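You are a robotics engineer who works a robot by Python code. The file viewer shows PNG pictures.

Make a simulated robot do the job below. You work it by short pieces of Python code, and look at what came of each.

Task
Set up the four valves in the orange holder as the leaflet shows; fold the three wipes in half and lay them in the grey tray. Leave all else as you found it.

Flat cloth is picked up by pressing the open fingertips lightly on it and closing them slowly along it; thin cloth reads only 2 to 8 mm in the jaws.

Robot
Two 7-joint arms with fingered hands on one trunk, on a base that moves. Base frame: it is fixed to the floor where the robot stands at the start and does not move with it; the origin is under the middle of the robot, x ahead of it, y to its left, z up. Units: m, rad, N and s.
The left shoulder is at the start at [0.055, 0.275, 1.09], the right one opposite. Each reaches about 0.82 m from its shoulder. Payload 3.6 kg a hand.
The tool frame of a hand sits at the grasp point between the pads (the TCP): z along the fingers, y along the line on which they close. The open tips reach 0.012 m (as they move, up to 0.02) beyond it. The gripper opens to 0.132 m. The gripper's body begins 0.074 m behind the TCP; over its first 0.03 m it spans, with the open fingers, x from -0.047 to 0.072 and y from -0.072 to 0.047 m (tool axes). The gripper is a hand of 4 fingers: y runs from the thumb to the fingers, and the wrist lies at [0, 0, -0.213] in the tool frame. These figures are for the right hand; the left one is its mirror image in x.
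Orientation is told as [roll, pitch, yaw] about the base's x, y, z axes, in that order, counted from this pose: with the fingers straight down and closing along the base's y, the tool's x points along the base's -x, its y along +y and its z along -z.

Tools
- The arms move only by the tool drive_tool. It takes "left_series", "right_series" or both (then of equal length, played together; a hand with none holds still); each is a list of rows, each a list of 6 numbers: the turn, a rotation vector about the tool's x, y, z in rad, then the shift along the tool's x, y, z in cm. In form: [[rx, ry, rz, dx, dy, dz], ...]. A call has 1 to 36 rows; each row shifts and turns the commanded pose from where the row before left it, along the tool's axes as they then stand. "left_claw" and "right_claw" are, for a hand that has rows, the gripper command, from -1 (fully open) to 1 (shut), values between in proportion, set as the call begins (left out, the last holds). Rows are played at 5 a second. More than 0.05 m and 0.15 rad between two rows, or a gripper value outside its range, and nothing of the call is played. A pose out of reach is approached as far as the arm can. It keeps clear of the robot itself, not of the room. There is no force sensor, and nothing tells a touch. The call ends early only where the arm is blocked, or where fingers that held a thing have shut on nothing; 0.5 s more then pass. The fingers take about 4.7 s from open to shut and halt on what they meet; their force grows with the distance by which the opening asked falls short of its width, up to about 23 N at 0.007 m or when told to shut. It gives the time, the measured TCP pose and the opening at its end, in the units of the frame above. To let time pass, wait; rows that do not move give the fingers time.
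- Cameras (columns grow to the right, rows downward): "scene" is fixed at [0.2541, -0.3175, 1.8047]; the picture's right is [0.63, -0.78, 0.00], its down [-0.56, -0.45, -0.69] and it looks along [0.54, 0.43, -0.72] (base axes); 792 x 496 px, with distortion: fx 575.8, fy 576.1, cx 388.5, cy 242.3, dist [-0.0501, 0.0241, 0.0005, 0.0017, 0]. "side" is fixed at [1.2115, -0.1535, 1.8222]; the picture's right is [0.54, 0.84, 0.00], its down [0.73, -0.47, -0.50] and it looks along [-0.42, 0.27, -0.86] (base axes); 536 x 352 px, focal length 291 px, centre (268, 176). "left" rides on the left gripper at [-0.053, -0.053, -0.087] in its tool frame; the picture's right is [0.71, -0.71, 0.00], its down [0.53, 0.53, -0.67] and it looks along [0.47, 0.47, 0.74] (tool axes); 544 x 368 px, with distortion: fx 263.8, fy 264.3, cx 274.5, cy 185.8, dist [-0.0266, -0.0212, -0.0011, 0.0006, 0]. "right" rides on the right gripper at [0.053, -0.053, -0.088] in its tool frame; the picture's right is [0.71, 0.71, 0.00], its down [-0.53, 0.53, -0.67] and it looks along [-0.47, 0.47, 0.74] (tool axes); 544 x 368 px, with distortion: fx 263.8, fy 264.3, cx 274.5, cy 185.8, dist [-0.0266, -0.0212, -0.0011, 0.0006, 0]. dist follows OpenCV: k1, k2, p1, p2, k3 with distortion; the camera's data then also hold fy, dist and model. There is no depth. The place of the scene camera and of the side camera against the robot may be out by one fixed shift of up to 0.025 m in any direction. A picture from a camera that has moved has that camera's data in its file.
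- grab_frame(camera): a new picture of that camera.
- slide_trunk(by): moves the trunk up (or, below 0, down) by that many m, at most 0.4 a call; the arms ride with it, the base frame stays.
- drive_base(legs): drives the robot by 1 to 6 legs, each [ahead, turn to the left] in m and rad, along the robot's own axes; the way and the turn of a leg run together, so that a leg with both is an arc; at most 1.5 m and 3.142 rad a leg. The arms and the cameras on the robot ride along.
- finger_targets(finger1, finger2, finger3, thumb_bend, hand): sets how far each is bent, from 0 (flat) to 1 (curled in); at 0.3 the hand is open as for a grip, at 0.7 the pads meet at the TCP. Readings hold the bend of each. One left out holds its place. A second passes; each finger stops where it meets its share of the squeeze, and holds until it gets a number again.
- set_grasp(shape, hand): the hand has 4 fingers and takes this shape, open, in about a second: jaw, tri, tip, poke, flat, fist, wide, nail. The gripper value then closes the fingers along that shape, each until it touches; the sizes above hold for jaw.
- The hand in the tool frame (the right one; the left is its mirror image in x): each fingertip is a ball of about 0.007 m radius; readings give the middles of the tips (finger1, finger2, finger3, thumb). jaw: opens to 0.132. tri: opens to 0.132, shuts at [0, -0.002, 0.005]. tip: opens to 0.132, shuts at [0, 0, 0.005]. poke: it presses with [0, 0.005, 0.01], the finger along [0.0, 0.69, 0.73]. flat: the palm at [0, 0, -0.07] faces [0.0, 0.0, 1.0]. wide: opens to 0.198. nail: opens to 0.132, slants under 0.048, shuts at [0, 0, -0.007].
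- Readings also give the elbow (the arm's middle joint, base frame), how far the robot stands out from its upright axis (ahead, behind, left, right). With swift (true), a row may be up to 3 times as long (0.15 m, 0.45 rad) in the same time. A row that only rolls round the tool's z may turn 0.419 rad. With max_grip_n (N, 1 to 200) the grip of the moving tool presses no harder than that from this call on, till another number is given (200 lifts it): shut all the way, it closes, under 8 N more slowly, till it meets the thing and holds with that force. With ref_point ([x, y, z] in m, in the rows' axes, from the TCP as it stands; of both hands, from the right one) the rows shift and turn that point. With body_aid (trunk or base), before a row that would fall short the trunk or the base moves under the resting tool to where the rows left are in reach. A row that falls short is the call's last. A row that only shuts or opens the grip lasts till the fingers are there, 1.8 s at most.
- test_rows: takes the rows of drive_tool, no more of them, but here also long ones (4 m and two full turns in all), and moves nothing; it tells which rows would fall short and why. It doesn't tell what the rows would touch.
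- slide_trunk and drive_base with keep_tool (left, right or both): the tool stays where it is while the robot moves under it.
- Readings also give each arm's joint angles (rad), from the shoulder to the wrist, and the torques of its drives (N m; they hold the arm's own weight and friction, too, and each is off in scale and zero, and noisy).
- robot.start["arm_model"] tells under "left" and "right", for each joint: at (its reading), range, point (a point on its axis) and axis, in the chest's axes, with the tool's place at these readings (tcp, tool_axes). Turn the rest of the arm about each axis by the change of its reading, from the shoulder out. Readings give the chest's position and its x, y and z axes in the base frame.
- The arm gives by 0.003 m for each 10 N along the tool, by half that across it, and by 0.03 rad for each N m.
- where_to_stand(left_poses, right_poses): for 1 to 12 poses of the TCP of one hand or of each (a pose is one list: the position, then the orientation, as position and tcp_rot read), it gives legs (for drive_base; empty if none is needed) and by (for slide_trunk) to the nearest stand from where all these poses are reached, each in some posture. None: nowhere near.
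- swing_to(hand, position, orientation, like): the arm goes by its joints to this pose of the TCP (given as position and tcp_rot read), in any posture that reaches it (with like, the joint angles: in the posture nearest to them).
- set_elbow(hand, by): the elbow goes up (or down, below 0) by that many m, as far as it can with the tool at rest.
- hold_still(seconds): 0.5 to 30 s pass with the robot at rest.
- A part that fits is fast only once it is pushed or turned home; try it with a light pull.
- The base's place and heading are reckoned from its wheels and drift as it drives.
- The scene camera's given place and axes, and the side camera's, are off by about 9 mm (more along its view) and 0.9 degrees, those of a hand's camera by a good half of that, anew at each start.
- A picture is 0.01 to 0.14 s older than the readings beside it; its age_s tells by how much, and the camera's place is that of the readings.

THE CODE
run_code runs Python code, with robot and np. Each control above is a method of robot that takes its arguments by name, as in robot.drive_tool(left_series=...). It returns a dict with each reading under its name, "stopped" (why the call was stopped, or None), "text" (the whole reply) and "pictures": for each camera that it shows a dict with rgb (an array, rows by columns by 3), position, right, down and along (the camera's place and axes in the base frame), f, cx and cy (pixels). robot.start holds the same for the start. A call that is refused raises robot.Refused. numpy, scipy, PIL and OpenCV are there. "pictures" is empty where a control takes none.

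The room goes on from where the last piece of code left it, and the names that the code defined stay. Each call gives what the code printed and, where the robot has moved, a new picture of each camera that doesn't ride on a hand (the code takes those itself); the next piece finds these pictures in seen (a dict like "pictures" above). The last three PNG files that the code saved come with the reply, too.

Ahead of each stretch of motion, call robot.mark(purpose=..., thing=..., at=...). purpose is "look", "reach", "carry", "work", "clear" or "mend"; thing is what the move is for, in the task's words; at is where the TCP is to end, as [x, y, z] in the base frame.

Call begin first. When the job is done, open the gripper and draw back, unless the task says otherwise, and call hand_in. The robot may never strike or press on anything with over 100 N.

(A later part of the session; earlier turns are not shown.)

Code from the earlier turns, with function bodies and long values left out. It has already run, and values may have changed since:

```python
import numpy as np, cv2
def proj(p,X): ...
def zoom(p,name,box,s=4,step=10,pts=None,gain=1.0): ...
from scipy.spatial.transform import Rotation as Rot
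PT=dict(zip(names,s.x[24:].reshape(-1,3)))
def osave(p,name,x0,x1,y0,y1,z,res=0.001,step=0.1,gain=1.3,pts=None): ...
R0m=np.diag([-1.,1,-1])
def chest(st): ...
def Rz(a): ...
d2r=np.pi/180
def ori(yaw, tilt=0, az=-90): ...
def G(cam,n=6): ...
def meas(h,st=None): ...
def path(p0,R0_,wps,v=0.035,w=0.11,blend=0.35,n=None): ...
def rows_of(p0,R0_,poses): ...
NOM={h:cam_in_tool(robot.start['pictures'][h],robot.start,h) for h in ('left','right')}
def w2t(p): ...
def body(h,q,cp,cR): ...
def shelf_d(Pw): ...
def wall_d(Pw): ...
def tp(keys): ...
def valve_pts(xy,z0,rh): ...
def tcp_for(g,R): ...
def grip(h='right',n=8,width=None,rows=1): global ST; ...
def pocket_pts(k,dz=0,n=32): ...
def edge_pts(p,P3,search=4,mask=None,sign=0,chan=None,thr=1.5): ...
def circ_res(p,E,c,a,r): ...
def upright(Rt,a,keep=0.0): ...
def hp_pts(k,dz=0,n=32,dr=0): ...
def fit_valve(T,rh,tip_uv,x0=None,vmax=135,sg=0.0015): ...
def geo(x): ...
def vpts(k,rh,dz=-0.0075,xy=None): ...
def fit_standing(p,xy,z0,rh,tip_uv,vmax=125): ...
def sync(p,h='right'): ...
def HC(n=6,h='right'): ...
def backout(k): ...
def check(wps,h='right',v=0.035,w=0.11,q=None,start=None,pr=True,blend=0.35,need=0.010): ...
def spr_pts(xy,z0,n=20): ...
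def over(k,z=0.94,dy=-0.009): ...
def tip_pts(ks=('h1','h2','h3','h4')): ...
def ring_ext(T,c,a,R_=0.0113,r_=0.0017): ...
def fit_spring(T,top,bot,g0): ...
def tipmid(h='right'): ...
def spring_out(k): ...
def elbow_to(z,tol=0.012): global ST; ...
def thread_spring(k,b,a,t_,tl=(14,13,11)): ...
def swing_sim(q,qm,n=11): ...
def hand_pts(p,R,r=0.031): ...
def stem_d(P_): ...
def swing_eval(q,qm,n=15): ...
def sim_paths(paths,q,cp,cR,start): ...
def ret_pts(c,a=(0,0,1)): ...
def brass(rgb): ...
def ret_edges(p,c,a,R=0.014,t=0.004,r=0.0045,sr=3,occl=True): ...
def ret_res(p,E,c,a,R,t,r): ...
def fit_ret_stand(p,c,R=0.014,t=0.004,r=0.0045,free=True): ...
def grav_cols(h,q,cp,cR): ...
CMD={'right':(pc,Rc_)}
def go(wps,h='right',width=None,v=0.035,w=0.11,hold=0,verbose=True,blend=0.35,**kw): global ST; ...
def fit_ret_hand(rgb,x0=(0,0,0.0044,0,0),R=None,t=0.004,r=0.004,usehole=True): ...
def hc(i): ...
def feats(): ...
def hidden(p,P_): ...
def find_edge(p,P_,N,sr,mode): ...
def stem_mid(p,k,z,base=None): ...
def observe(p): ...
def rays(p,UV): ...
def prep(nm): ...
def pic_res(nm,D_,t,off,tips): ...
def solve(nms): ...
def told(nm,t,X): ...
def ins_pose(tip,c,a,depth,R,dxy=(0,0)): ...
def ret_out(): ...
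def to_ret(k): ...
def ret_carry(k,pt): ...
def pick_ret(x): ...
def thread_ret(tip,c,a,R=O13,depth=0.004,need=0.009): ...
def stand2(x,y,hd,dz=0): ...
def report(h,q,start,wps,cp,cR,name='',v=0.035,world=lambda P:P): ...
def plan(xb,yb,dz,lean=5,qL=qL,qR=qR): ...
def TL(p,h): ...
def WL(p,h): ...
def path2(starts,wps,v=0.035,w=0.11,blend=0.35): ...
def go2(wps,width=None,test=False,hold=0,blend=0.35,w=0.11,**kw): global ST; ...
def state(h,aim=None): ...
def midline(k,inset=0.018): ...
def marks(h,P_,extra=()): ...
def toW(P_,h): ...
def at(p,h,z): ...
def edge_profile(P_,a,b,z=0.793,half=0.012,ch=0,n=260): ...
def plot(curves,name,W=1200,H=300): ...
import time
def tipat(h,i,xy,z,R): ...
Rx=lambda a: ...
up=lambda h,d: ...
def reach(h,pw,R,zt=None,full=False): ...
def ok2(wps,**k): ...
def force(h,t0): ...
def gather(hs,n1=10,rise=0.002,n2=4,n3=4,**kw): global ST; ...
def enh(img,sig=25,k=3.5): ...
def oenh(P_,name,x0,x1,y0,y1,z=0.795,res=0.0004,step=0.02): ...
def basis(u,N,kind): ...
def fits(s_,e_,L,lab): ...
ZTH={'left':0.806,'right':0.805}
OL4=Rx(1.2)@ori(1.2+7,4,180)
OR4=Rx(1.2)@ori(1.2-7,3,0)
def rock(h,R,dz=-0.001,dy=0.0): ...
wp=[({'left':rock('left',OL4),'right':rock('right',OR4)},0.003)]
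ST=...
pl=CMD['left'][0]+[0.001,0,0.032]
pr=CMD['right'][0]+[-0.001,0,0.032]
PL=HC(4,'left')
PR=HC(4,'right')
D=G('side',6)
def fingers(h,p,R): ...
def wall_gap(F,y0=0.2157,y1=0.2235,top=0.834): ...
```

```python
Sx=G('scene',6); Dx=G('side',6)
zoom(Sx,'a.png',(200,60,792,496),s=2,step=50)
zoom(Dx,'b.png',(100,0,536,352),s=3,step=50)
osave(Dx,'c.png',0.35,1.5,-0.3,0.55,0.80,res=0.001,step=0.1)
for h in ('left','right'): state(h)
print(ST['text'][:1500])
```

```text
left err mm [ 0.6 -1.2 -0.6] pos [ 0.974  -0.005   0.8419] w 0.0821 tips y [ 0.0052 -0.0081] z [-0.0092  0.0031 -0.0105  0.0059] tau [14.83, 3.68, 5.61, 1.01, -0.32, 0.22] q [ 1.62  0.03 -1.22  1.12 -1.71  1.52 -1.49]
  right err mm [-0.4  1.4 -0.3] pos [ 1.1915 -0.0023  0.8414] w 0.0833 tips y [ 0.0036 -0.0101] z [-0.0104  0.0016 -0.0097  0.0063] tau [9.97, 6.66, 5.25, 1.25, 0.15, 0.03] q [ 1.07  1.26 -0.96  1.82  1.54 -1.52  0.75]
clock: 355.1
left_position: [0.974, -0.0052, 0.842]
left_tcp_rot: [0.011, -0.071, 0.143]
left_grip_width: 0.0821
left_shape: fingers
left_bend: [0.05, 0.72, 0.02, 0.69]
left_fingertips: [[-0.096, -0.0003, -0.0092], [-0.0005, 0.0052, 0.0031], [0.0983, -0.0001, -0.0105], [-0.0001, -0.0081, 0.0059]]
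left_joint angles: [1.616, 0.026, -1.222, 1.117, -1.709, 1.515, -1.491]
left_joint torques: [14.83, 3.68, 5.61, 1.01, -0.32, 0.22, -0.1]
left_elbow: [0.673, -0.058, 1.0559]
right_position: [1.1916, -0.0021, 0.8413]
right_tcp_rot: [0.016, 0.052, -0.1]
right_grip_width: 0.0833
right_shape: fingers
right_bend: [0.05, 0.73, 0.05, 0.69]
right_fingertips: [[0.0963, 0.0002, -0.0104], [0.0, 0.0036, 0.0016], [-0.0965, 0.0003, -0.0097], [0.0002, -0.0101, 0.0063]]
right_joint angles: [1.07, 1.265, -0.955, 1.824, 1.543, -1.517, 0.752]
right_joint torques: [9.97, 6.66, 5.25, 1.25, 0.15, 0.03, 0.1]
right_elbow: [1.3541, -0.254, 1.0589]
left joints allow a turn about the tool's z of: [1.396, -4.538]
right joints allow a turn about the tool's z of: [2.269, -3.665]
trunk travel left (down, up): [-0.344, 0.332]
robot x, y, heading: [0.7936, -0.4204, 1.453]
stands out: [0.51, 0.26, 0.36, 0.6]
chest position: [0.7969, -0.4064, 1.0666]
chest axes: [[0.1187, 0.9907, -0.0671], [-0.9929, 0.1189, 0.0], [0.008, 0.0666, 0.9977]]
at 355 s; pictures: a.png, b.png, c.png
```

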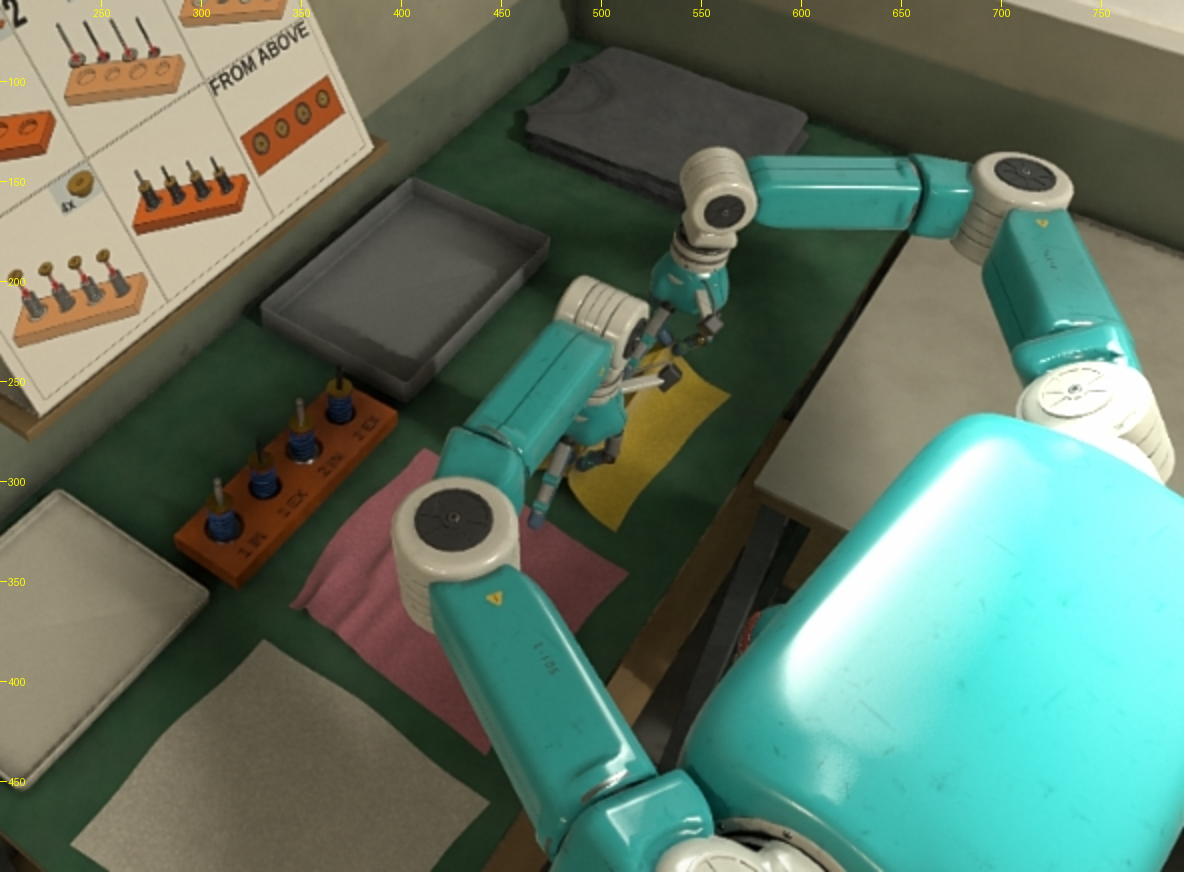

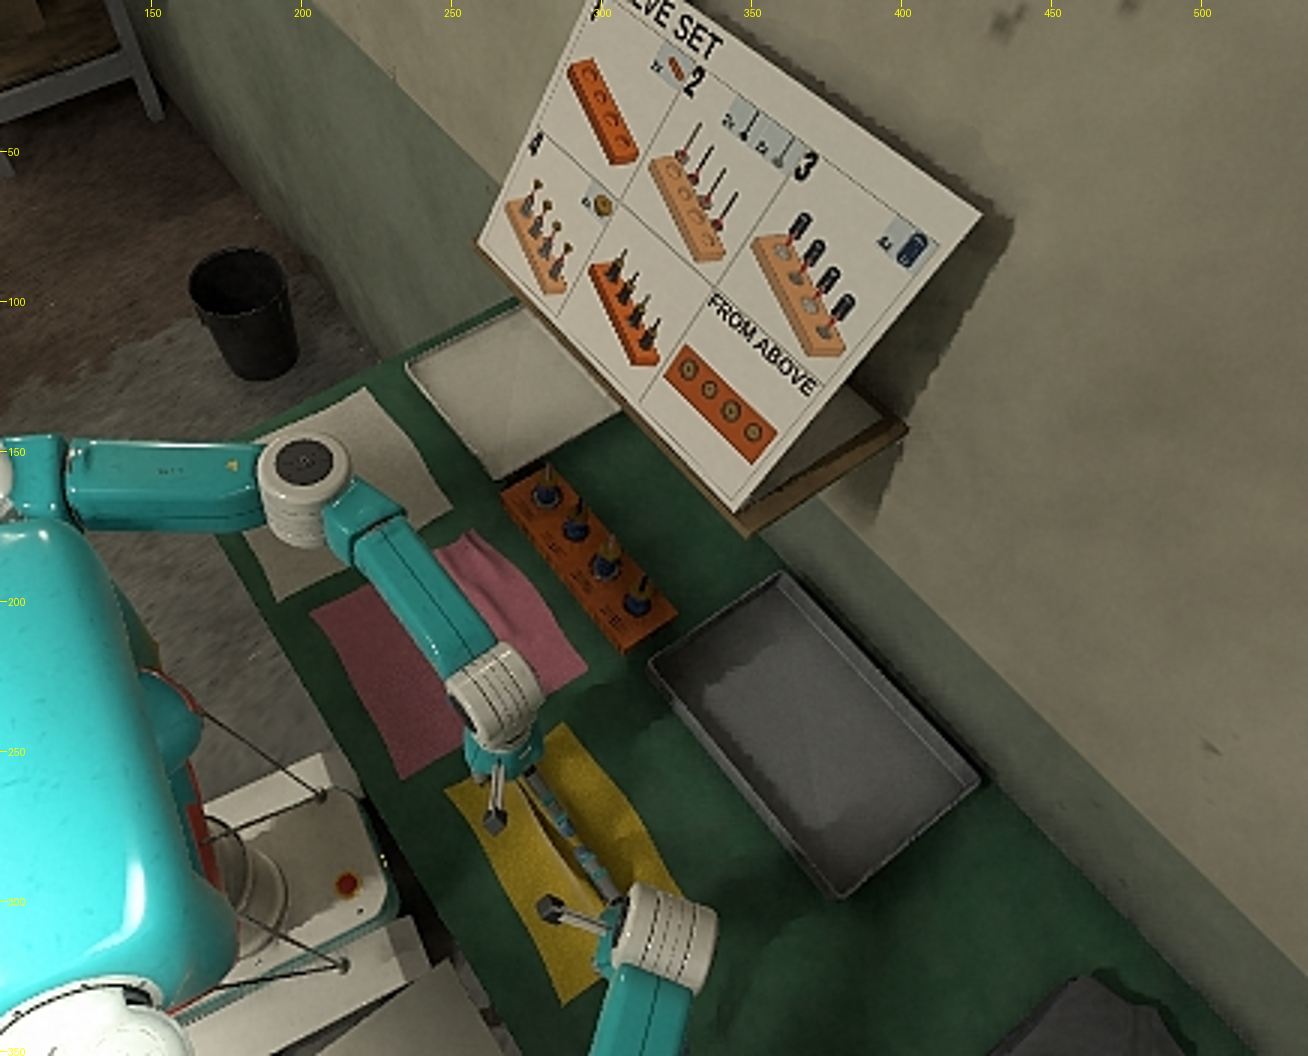

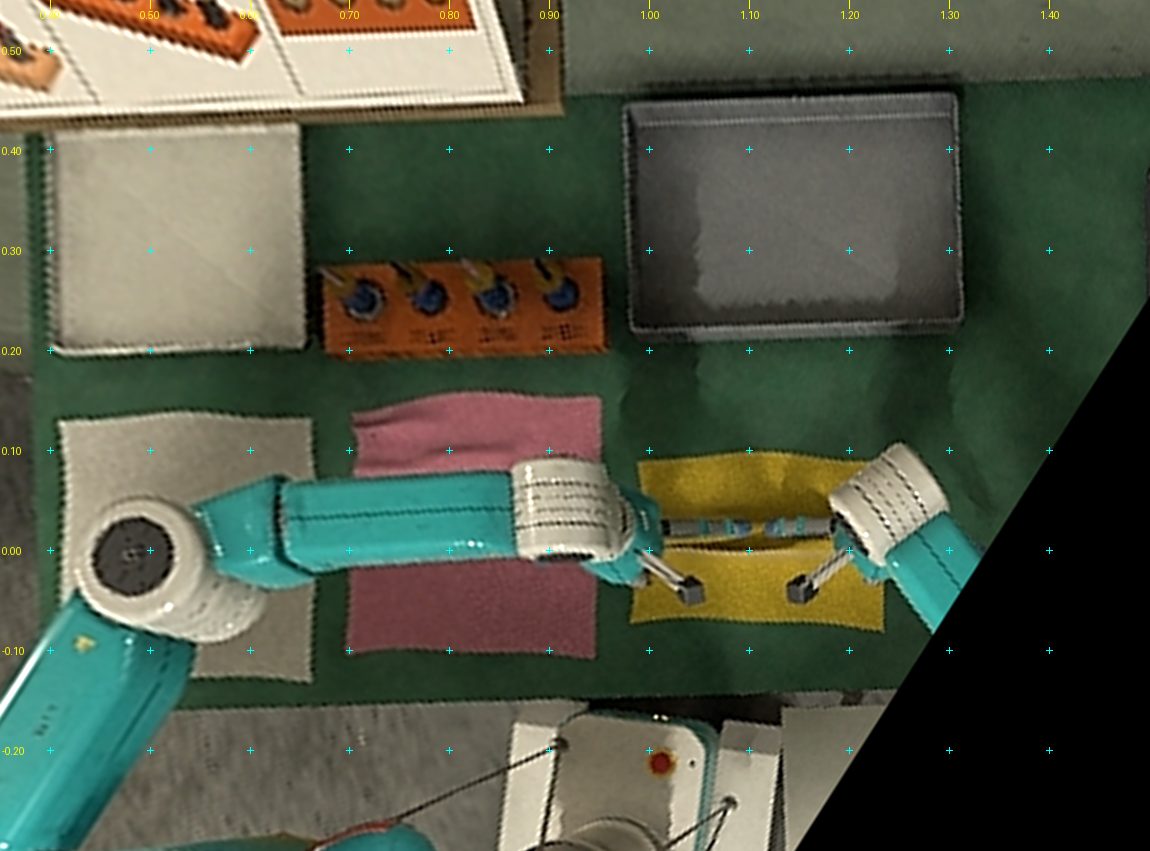

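```python
cp,cR=chest(ST)
print(cp, CMD['right'][0], CMD['left'][0])
res=[]
for y in (0.245,0.25,0.255,0.26,0.265,0.27):
  for yaw in (0,20,40,55,65,75,90):
    for tilt in (12,15,18,21,25):
      for lean in (-8,0,8):
        R=Rx(tilt)@Rz(yaw*d2r)@ori(0,lean,0)
        pw=np.array([1.146,y,0.821])
        F=fingers('right',pw,R); g=wall_gap(F)
        wrist=pw+R@[0,0,-0.213]; 
        d=np.linalg.norm(wrist-np.array([1.098,-0.395,1.09]))
        gap=min(v[0] for v in g.values()); low=min(v[2] for v in g.values())
        res.append((y,yaw,tilt,lean,round(d,3),gap,low,g['thumb'],g['inner']))
ok=[r for r in res if r[4]<=0.598 and r[5]>0.0 and r[6]>=0.801]
ok.sort(key=lambda r:-r[5])
for r in ok[:25]: print(r)
```

```text
[ 0.7969 -0.4064  1.0666] [ 1.1919 -0.0036  0.8417] [ 0.9734 -0.0037  0.8425]
(0.245, 90, 21, 8, np.float64(0.597), 0.008, 0.801, (0.008, 12.0, 0.807), (0.0421, 49.0, 0.801))
(0.245, 75, 21, 8, np.float64(0.597), 0.0001, 0.803, (0.0001, 31.0, 0.806), (0.0414, 43.0, 0.803))
at 355 s; pictures: none, as the robot has not moved
```

```python
def rpy_of(R): return Rot.from_matrix(R@R0m.T).as_euler('xyz')
for y,yaw,tilt,lean in [(0.26,55,14,0),(0.26,55,18,0),(0.255,65,18,0),(0.255,65,18,5),(0.25,65,16,0),(0.25,75,16,0),(0.26,40,20,0),(0.27,30,24,0),(0.28,20,28,0),(0.29,0,30,0)]:
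    R=Rx(tilt)@Rz(yaw*d2r)@ori(0,lean,0); pw=np.array([1.146,y,0.821])
    g=wall_gap(fingers('right',pw,R))
    p=at(pw,'right',0.821)
    poses=path(*CMD['right'],[(p,R)],0.045,0.14)
    t=robot.test_rows(right_series=rows_of(*CMD['right'],poses))['text']
    print(y,yaw,tilt,lean,g['thumb'],g['inner'],g['cam'],'\n    ',t[:420].replace('\n',' | '))
R=Rx(14)@Rz(55*d2r)@ori(0,0,0)
print(robot.where_to_stand(right_poses=[list(at([1.146,0.26,0.82],'right',0.82))+list(rpy_of(R))])['text'])
for tilt in (20,30,40):
    pl=at([1.03,0.30,0.82],'left',0.82); pr=at([1.25,0.30,0.82],'right',0.82)
    print(tilt,robot.where_to_stand(left_poses=[list(pl)+list(rpy_of(Rx(tilt)@ori(0,7,180)))],right_poses=[list(pr)+list(rpy_of(Rx(tilt)@ori(0,0,0)))])['text'])
```

```text
0.26 55 14 0 (0.003, 36.0, 0.805) (0.0232, 23.0, 0.804) (0.0626, 45.0, 0.872) 
     right hand would fall short: row 10 (row 10: the arm is stretched; short by 0.004 m and 0.017 rad; the last pose is in reach with the trunk moved by -0.05 m; with body_aid the robot looks for a place from which the rows are in reach) | right fingertips at the last pose, as now bent (base frame): [[1.061, 0.179, 0.811], [1.114, 0.259, 0.819], [1.172, 0.331, 0.849], [1.125, 0.253, 0.813]]
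0.26 55 18 0 (0.0008, 33.0, 0.805) (0.023, 20.0, 0.799) (0.0611, 39.0, 0.865) 
     every row is in reach | right fingertips at the last pose, as now bent (base frame): [[1.061, 0.179, 0.806], [1.114, 0.259, 0.819], [1.171, 0.329, 0.855], [1.124, 0.253, 0.813]]
0.255 65 18 0 (0.0017, 39.0, 0.806) (0.0305, 37.0, 0.796) (0.063, 39.0, 0.866) 
     every row is in reach | right fingertips at the last pose, as now bent (base frame): [[1.076, 0.166, 0.803], [1.114, 0.254, 0.819], [1.157, 0.332, 0.857], [1.126, 0.25, 0.814]]
0.255 65 18 5 (0.0037, 36.0, 0.806) (0.0326, 46.0, 0.804) (0.0633, 45.0, 0.873) 
     right hand would fall short: row 13 (row 13: the arm is stretched; short by 0.003 m and 0.017 rad; the last pose is in reach with the trunk moved by -0.05 m; with body_aid the robot looks for a place from which the rows are in reach) | right fingertips at the last pose, as now bent (base frame): [[1.076, 0.165, 0.811], [1.114, 0.254, 0.819], [1.157, 0.335, 0.849], [1.125, 0.25, 0.813]]
0.25 65 16 0 (-0.0015, 29.0, 0.806) (0.0349, 36.0, 0.799) (0.0673, 40.0, 0.869) 
     every row is in reach | right fingertips at the last pose, as now bent (base frame): [[1.076, 0.161, 0.806], [1.114, 0.249, 0.819], [1.157, 0.328, 0.854], [1.126, 0.245, 0.814]]
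0.25 75 16 0 (0.0036, 24.0, 0.806) (0.0367, 42.0, 0.797) (0.064, 43.0, 0.871) 
     every row is in reach | right fingertips at the last pose, as now bent (base frame): [[1.091, 0.155, 0.804], [1.113, 0.249, 0.819], [1.141, 0.334, 0.856], [1.126, 0.246, 0.814]]
0.26 40 20 0 (-0.0065, 48.0, 0.804) (0.0094, 0.0, 0.802) (0.0611, 36.0, 0.86) 
     every row is in reach | right fingertips at the last pose, as now bent (base frame): [[1.043, 0.196, 0.809], [1.114, 0.26, 0.82], [1.19, 0.312, 0.851], [1.123, 0.252, 0.812]]
0.27 30 24 0 (-0.0058, 30.0, 0.804) (-0.0097, 0.0, 0.803) (0.0503, 35.0, 0.854) 
     every row is in reach | right fingertips at the last pose, as now bent (base frame): [[1.033, 0.219, 0.81], [1.115, 0.27, 0.82], [1.2, 0.307, 0.849], [1.121, 0.262, 0.812]]
0.28 20 28 0 (-0.0045, 10.0, 0.803) (0.0041, 21.0, 0.807) (0.0381, 37.0, 0.848) 
     every row is in reach | right fingertips at the last pose, as now bent (base frame): [[1.026, 0.243, 0.814], [1.115, 0.281, 0.82], [1.206, 0.301, 0.845], [1.12, 0.272, 0.811]]
0.29 0 30 0 (0.0004, 20.0, 0.802) (0.0404, 33.0, 0.822) (0.0256, 58.0, 0.852) 
     every row is in reach | right fingertips at the last pose, as now bent (base frame): [[1.02, 0.282, 0.829], [1.116, 0.291, 0.82], [1.212, 0.282, 0.829], [1.116, 0.281, 0.81]]
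legs: [[0.0, 0.785], [-0.1061, 0.0], [0.0, 0.262]]
by: 0.0
20 legs: None
by: None
30 legs: None
by: None
40 legs: None
by: None
at 355 s; pictures: scene, side
```

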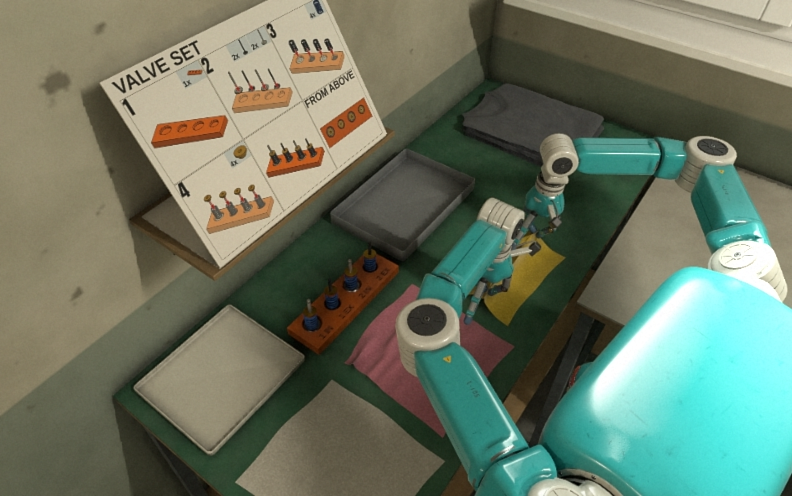

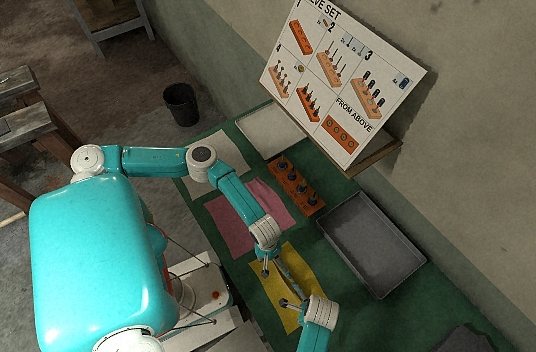

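```python
def hand_pts(h,p,R):
    F=fingers(h,p,R); P_=[v[0] for v in F.values()]; r_=[v[1] for v in F.values()]
    P_.append(np.array([p-R[:,2]*s for s in (0.09,0.11,0.14,0.17,0.213)])); r_.append(np.array([0.045,0.045,0.035,0.035,0.05]))
    return np.vstack(P_),np.concatenate(r_)
def hh_gap(pl,Rl,pr,Rr):
    A,ra=hand_pts('left',WL(pl,'left'),Rl); B,rb=hand_pts('right',WL(pr,'right'),Rr)
    return round(float((np.linalg.norm(A[:,None]-B[None],axis=2)-ra[:,None]-rb[None]).min()),3)
def pathinfo(wps,**k):
    P=path2({h:CMD[h] for h in ('left','right')},wps,**k)
    d=[np.linalg.norm(WL(a[0],'left')-WL(b[0],'right')) for a,b in zip(P['left'],P['right'])]
    g=[hh_gap(a[0],a[1],b[0],b[1]) for a,b in zip(P['left'],P['right'])]
    print(len(d),'rows; dist',np.round(d,3),'\n gap',g); return P
print('now dist',np.linalg.norm(WL(CMD['left'][0],'left')-WL(CMD['right'][0],'right')), hh_gap(*CMD['left'],*CMD['right']), WL(CMD['left'][0],'left'),WL(CMD['right'][0],'right'))
RT=Rx(17)@Rz(68*d2r)@ori(0,0,0)
LT=Rz(40*d2r)@ori(8,4,180)
print(wall_gap(fingers('right',np.array([1.128,0.256,0.824]),RT)))
wl0=WL(CMD['left'][0],'left'); wr0=WL(CMD['right'][0],'right')
def both(l,zl,Rl,r,zr,Rr): return {'left':(at([l[0],l[1],0.8],'left',zl),Rl),'right':(at([r[0],r[1],0.8],'right',zr),Rr)}
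wpA=[(both(wl0,0.90,OL4,wr0,0.90,OR4),0.02),
     (both((0.982,0.06),0.925,Rz(20*d2r)@ori(8,4,180),(1.18,0.135),0.915,Rx(8)@Rz(28*d2r)@ori(0,0,0)),0.03),
     (both((0.975,0.125),0.93,LT,(1.13,0.257),0.875,RT),0.03)]
P=pathinfo(wpA); print(ok2(wpA))
wpB=wpA+[(both((0.978,0.128),0.915,LT,(1.128,0.256),0.824,RT),0.012)]
P=pathinfo(wpB); print(ok2(wpB))
wpC=wpB+[(both((0.963,0.128-0.30),0.915,LT,(1.113,0.256-0.30),0.824,RT),0.03)]
print(ok2(wpC)); go2(wpC,test=True)
```

```text
now dist 0.21553247278010093 0.01 [ 1.0037 -0.001   0.8409] [ 1.2193 -0.      0.8427]
{'inner': (0.0326, 41.0, 0.8), 'far': (0.0255, 2.0, 0.815), 'outer': (0.0725, 58.0, 0.851), 'thumb': (0.0063, 27.0, 0.809), 'cam': (0.0637, 44.0, 0.871)}
18 rows; dist [0.216 0.216 0.216 0.215 0.214 0.212 0.21  0.21  0.21  0.211 0.209 0.208 0.207 0.207 0.208 0.209 0.21  0.21 ] 
 gap [0.01, 0.01, 0.01, 0.01, 0.009, 0.008, 0.009, 0.011, 0.015, 0.019, 0.023, 0.029, 0.035, 0.04, 0.046, 0.047, 0.044, 0.043]
left hand would fall short: row 14, 15, 16, 17 (row 14: the arm would meet the robot's body; short by 0.004 m and 0.017 rad; no clear posture reaches the last pose from here; it does with the base 0.1 m ahead and 0.0 to the left; it does with the tool turned by [0.192, -0.175, 0.0] rad about the base axes; with body_aid the robot looks for a place from which the rows are in reach)
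left fingertips at the last pose, as now bent (base frame): [[1.008, 0.191, 0.945], [0.941, 0.124, 0.927], [0.878, 0.048, 0.934], [0.951, 0.116, 0.924]]
right fingertips at the last pose, as now bent (base frame): [[
False
23 rows; dist [0.216 0.216 0.216 0.215 0.214 0.212 0.211 0.21  0.21  0.211 0.21  0.208 0.207 0.207 0.207 0.208 0.21  0.211 0.212 0.214 0.215 0.216 0.216] 
 gap [0.01, 0.01, 0.01, 0.01, 0.009, 0.008, 0.009, 0.011, 0.014, 0.017, 0.022, 0.027, 0.033, 0.038, 0.043, 0.049, 0.044, 0.038, 0.034, 0.03, 0.027, 0.026, 0.026]
left hand would fall short: row 15, 16, 17, 18, 19, 20, 21 (row 15: the arm would meet the robot's body; short by 0.009 m and 0.052 rad; no clear posture reaches the last pose from here; it does with the base 0.1 m ahead and 0.0 to the left; it does with the tool turned by [0.192, -0.175, 0.0] rad about the base axes; with body_aid the robot looks for a place from which the rows are in reach)
left fingertips at the last pose, as now bent (base frame): [[1.01, 0.194, 0.931], [0.943, 0.127, 0.912], [0.881, 0.05, 0.919], [0.953, 0.118, 0.909]]
right fingertips at the last pose, as now bent (base 
False
left hand would fall short: row 15, 16, 17, 18, 19, 20 (row 15: the arm would meet the robot's body; short by 0.009 m and 0.052 rad; another posture of the arm reaches the last pose; with body_aid the robot looks for a place from which the rows are in reach)
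left fingertips at the last pose, as now bent (base frame): [[0.998, -0.106, 0.931], [0.931, -0.173, 0.912], [0.869, -0.25, 0.919], [0.941, -0.182, 0.909]]
right fingertips at the last pose, as now bent (base frame): [[1.049, -0.135, 0.808], [1.083, -0.046, 0.823], [1.121, 0.035, 0.86], [1.095, -0.049, 0.817]]
False
left 33 rows margins [1.09 0.24 1.34 0.17 1.15 0.35 1.5 ] maxj2 0.18 minj4 0.21 shelf 0.092
right 33 rows margins [1.46 0.88 1.44 0.2  1.25 0.36 2.09] maxj2 1.29 minj4 0.59 shelf 0.097
left hand would fall short: row 15, 16, 17, 18, 19, 20 (row 15: the arm would meet the robot's body; short by 0.009 m and 0.052 rad; another posture of the arm reaches the last pose; with body_aid the robot looks for a place from which the rows are in reach)
left fingertips at the last pose, as now bent (base frame): [[0.998, -0.106, 0.931], [0.931, -0.173, 0.912], [0.869, -0.25, 0.919], [0.941, -0.182, 0.909]]
right fingertips at the last pose, as now bent (base frame): [[1.049, -0.135, 0.808], [1.083, -0.046, 0.823], [1.121, 0.035, 0.86], [1.095, -0.049, 0.817]]
at 355 s; pictures: scene, side
```

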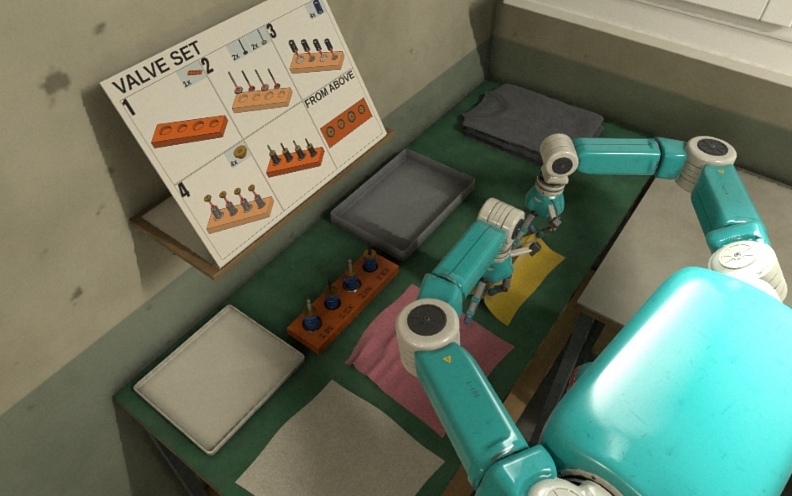

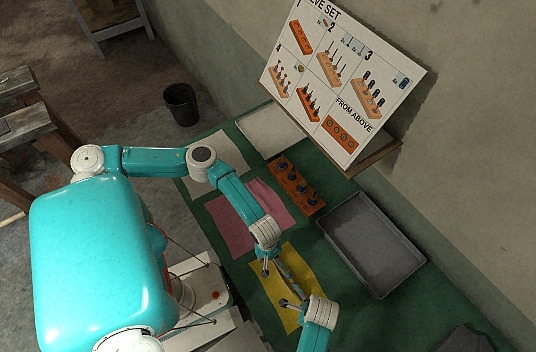

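```python
LT=ori(44,15,200)
wpA=[(both(wl0,0.90,ori(10,7,185),wr0,0.90,OR4),0.02),
     (both((0.982,0.06),0.925,ori(28,12,195),(1.18,0.135),0.915,Rx(8)@Rz(28*d2r)@ori(0,0,0)),0.03),
     (both((0.975,0.125),0.93,LT,(1.13,0.257),0.875,RT),0.03)]
P=pathinfo(wpA); print(ok2(wpA))
wpB=wpA+[(both((0.980,0.130),0.912,LT,(1.128,0.256),0.824,RT),0.012)]
P=pathinfo(wpB); print(ok2(wpB))
wpC=wpB+[(both((0.965,0.130-0.30),0.912,LT,(1.113,0.256-0.30),0.824,RT),0.03)]
print(ok2(wpC)); go2(wpC,test=True)
```

```text
18 rows; dist [0.216 0.216 0.216 0.215 0.214 0.212 0.21  0.21  0.21  0.211 0.209 0.208 0.207 0.207 0.208 0.209 0.21  0.21 ] 
 gap [0.01, 0.011, 0.011, 0.012, 0.012, 0.012, 0.013, 0.015, 0.019, 0.024, 0.029, 0.034, 0.039, 0.045, 0.05, 0.048, 0.047, 0.047]
True
23 rows; dist [0.216 0.216 0.216 0.215 0.214 0.212 0.211 0.21  0.21  0.211 0.21  0.208 0.207 0.207 0.207 0.208 0.21  0.21  0.21  0.211 0.212 0.212 0.212] 
 gap [0.01, 0.011, 0.011, 0.012, 0.012, 0.012, 0.013, 0.015, 0.018, 0.022, 0.027, 0.032, 0.037, 0.043, 0.049, 0.048, 0.047, 0.044, 0.041, 0.039, 0.037, 0.037, 0.037]
True
True
left 33 rows margins [1.28 0.43 1.35 0.56 1.07 0.42 1.5 ] maxj2 0.27 minj4 0.81 shelf 0.098
right 33 rows margins [1.46 0.88 1.44 0.2  1.25 0.36 2.09] maxj2 1.29 minj4 0.59 shelf 0.097
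every row is in reach
left fingertips at the last pose, as now bent (base frame): [[1.0, -0.11, 0.943], [0.933, -0.171, 0.908], [0.866, -0.243, 0.899], [0.943, -0.18, 0.907]]
right fingertips at the last pose, as now bent (base frame): [[1.049, -0.135, 0.808], [1.083, -0.046, 0.823], [1.121, 0.035, 0.86], [1.095, -0.049, 0.817]]
at 355 s; pictures: scene, side
```

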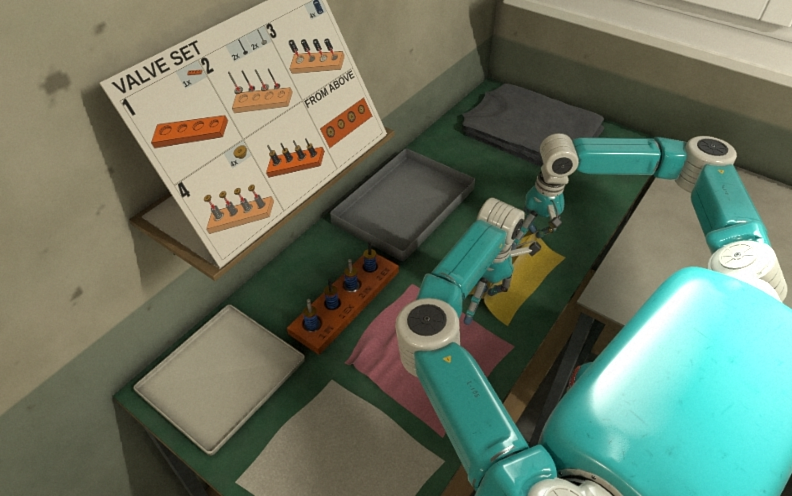

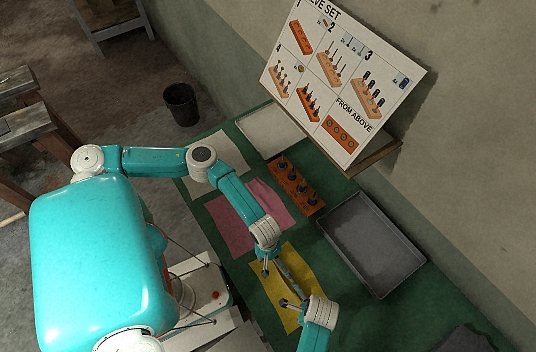

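```python
robot.mark(purpose="carry",thing="yellow wipe",at=[float(v) for v in wpA[-1][0]['right'][0]])
go2(wpA)
Sx=G('scene',4); Dx=G('side',4); Hr=HC(4,'right'); Hl=HC(4,'left')
zoom(Sx,'a.png',(320,120,560,340),s=4,step=20,gain=1.2)
zoom(Dx,'b.png',(230,160,400,320),s=5,step=20,gain=1.3)
Wr=toW(Hr,'right')
rim=np.array([[x,0.2109+(x-0.9868)*0.0298,0.8295] for x in np.arange(1.0,1.31,0.02)])
zoom(Hr,'c.png',(0,0,544,368),s=2,step=50,pts=proj(Wr,rim),gain=1.2)
```

```text
18 rows; t 359.5 None
  left err mm [ 0.9 -1.  -0.2] pos [0.9446 0.121  0.9298] w 0.0821 tips y [ 0.0052 -0.0086] z [-0.0092  0.0031 -0.0105  0.005 ] tau [16.77, 5.34, 5.25, 1.58, -0.26, 0.1] q [ 1.69  0.15 -1.05  0.86 -1.69  1.48 -1.23]
  right err mm [ 0.2  1.4 -0.3] pos [1.1008 0.254  0.8747] w 0.083 tips y [ 0.0035 -0.0092] z [-0.0104  0.0026 -0.0097  0.0058] tau [16.06, 4.76, 2.22, 1.66, -0.05, 0.13] q [ 1.51  0.5  -1.07  0.6   1.31 -1.34 -0.91]
at 360 s; pictures: scene, side, a.png, b.png, c.png
```

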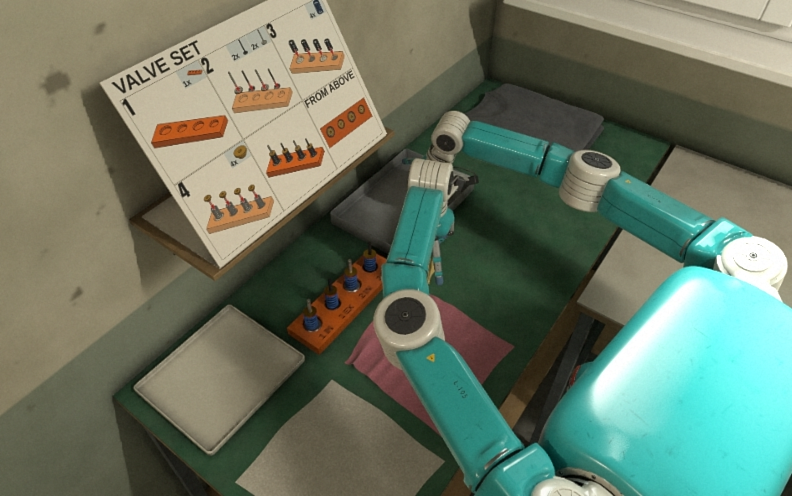

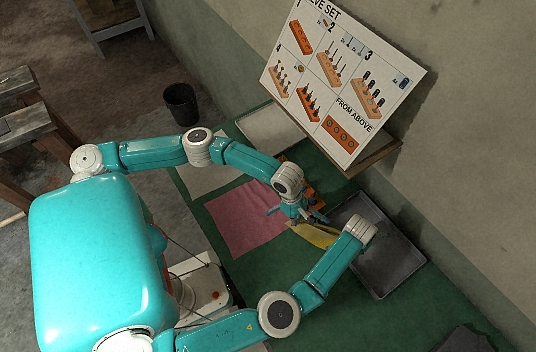

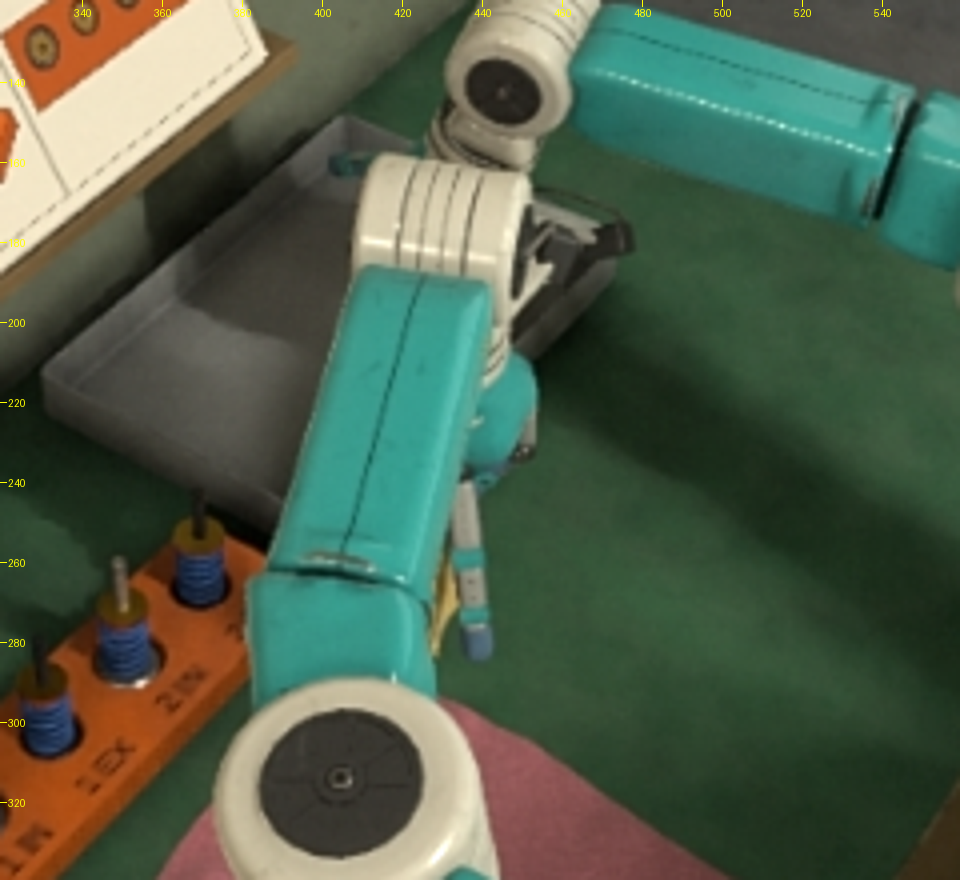

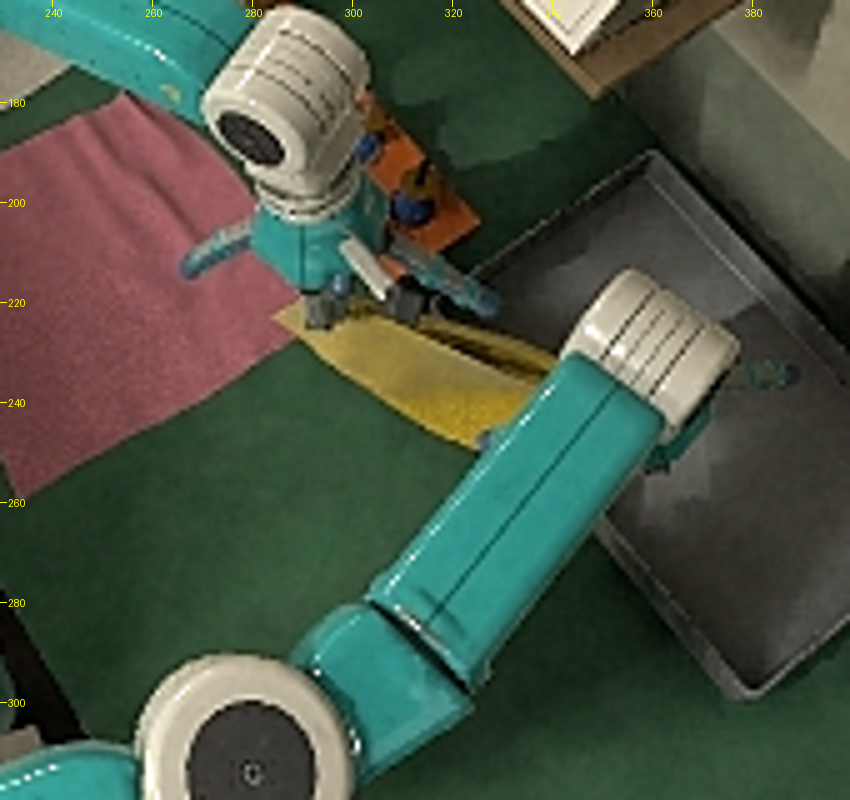

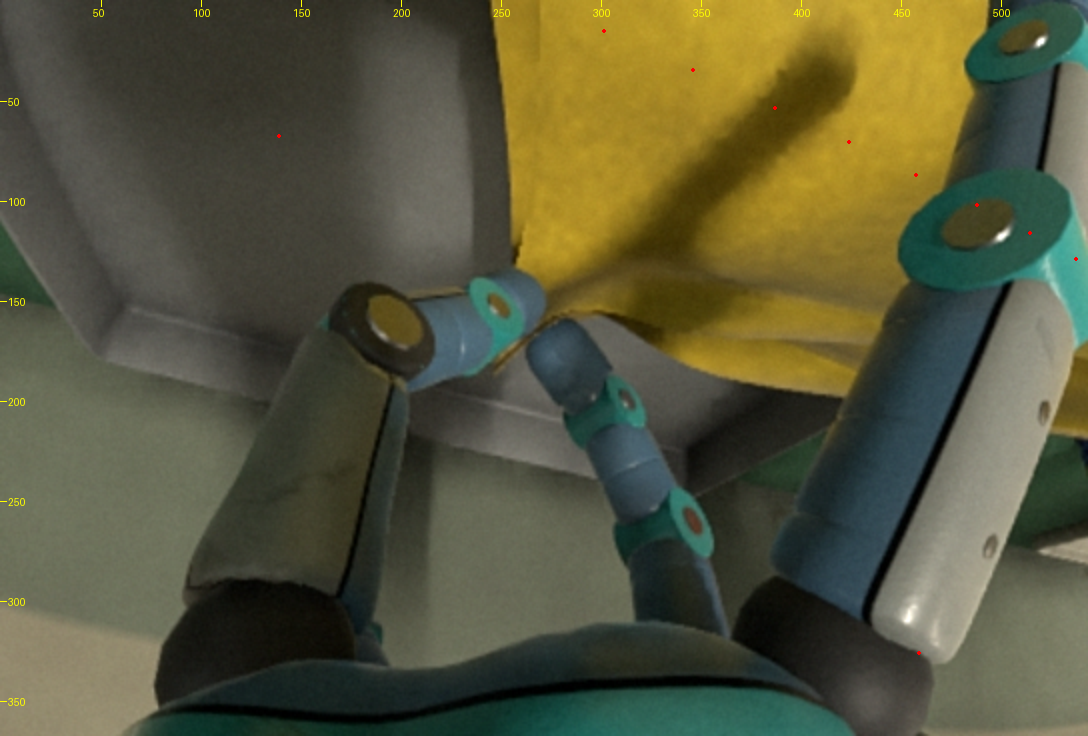

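```python
TRAY0=np.array([[0.9868,0.2109],[1.3061,0.2204],[1.3008,0.4368],[0.9815,0.4267]])
def rimpts(T,z=0.8295,n=16): return np.vstack([np.c_[np.linspace(T[i],T[(i+1)%4],n),np.full(n,z)] for i in range(4)])
rp=rimpts(TRAY0); 
vis=((rp-Wr['position'])@Wr['along'])>0.03
zoom(Hr,'c.png',(0,0,544,368),s=2,step=50,pts=proj(Wr,rp[vis]),gain=1.3)
Wl=toW(Hl,'left'); vis=((rp-Wl['position'])@Wl['along'])>0.03
zoom(Hl,'b.png',(0,0,544,368),s=2,step=50,pts=proj(Wl,rp[vis]),gain=1.3)
```

```text
at 360 s; pictures: c.png, b.png
```

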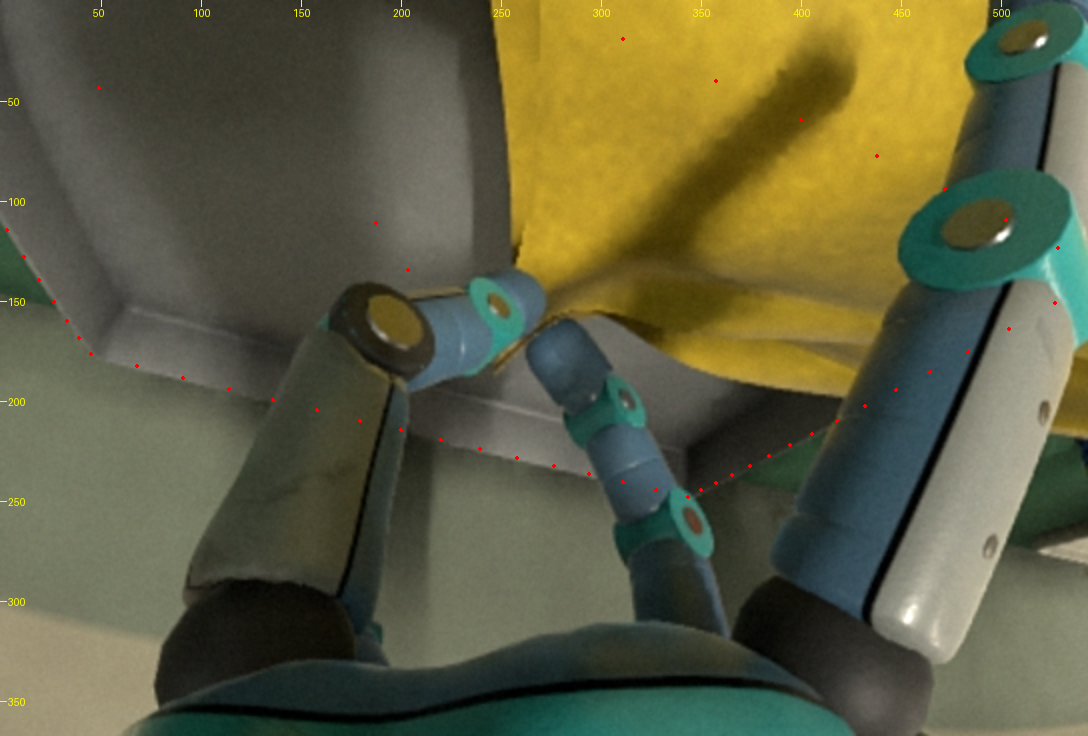

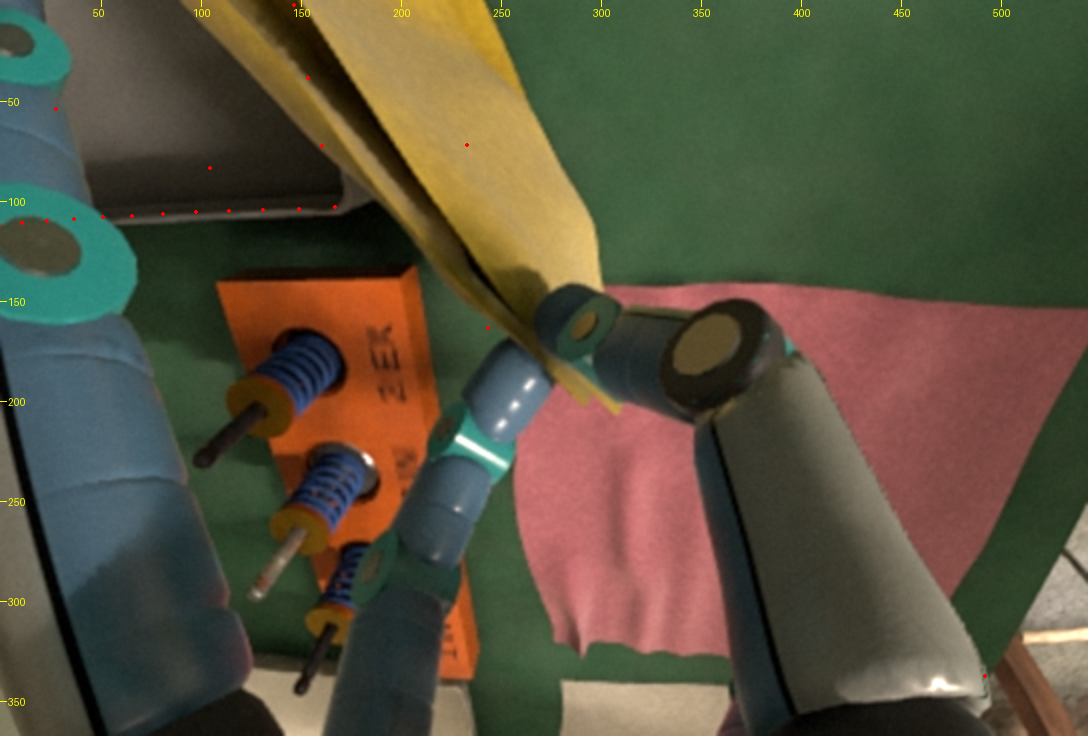

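```python
wp=[(both((0.980,0.130),0.912,LT,(1.128,0.256),0.8245,RT),0.014),
    (both((0.980,0.112),0.912,LT,(1.128,0.238),0.8245,RT),0.006)]
assert ok2(wp,blend=0.2)
robot.mark(purpose="work",thing="grey tray",at=[float(v) for v in wp[-1][0]['right'][0]])
t0r=np.array(ST['right_joint torques'])
go2(wp,blend=0.2)
print(np.array(ST['right_joint torques'])-t0r)
Dx=G('side',4); Sx=G('scene',4); Hr=HC(4,'right'); Wr=toW(Hr,'right')
zoom(Dx,'b.png',(280,170,440,320),s=5,step=20,gain=1.3,pts=proj(Dx,rp))
zoom(Sx,'a.png',(320,120,560,340),s=4,step=20,gain=1.2,pts=proj(Sx,rp))
vis=((rp-Wr['position'])@Wr['along'])>0.05
zoom(Hr,'c.png',(0,0,544,368),s=2,step=50,pts=proj(Wr,rp[vis]),gain=1.3)
```

```text
9 rows; t 361.8 None
  left err mm [ 0.3 -0.5  0.2] pos [0.949  0.1085 0.9122] w 0.0821 tips y [ 0.0052 -0.0086] z [-0.0092  0.0031 -0.0105  0.005 ] tau [16.63, 3.25, 5.85, 0.92, -0.26, 0.3] q [ 1.65  0.16 -1.08  0.94 -1.71  1.45 -1.17]
  right err mm [-0.3  1.3 -0.4] pos [1.0984 0.2349 0.8241] w 0.083 tips y [ 0.0035 -0.0092] z [-0.0104  0.0026 -0.0097  0.0058] tau [15.67, 4.39, 3.03, 0.91, -0.06, 0.03] q [ 1.41  0.57 -1.14  0.82  1.31 -1.26 -0.78]
[-0.39 -0.37  0.81 -0.75 -0.01 -0.1  -0.19]
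at 362 s; pictures: scene, side, b.png, a.png, c.png
```

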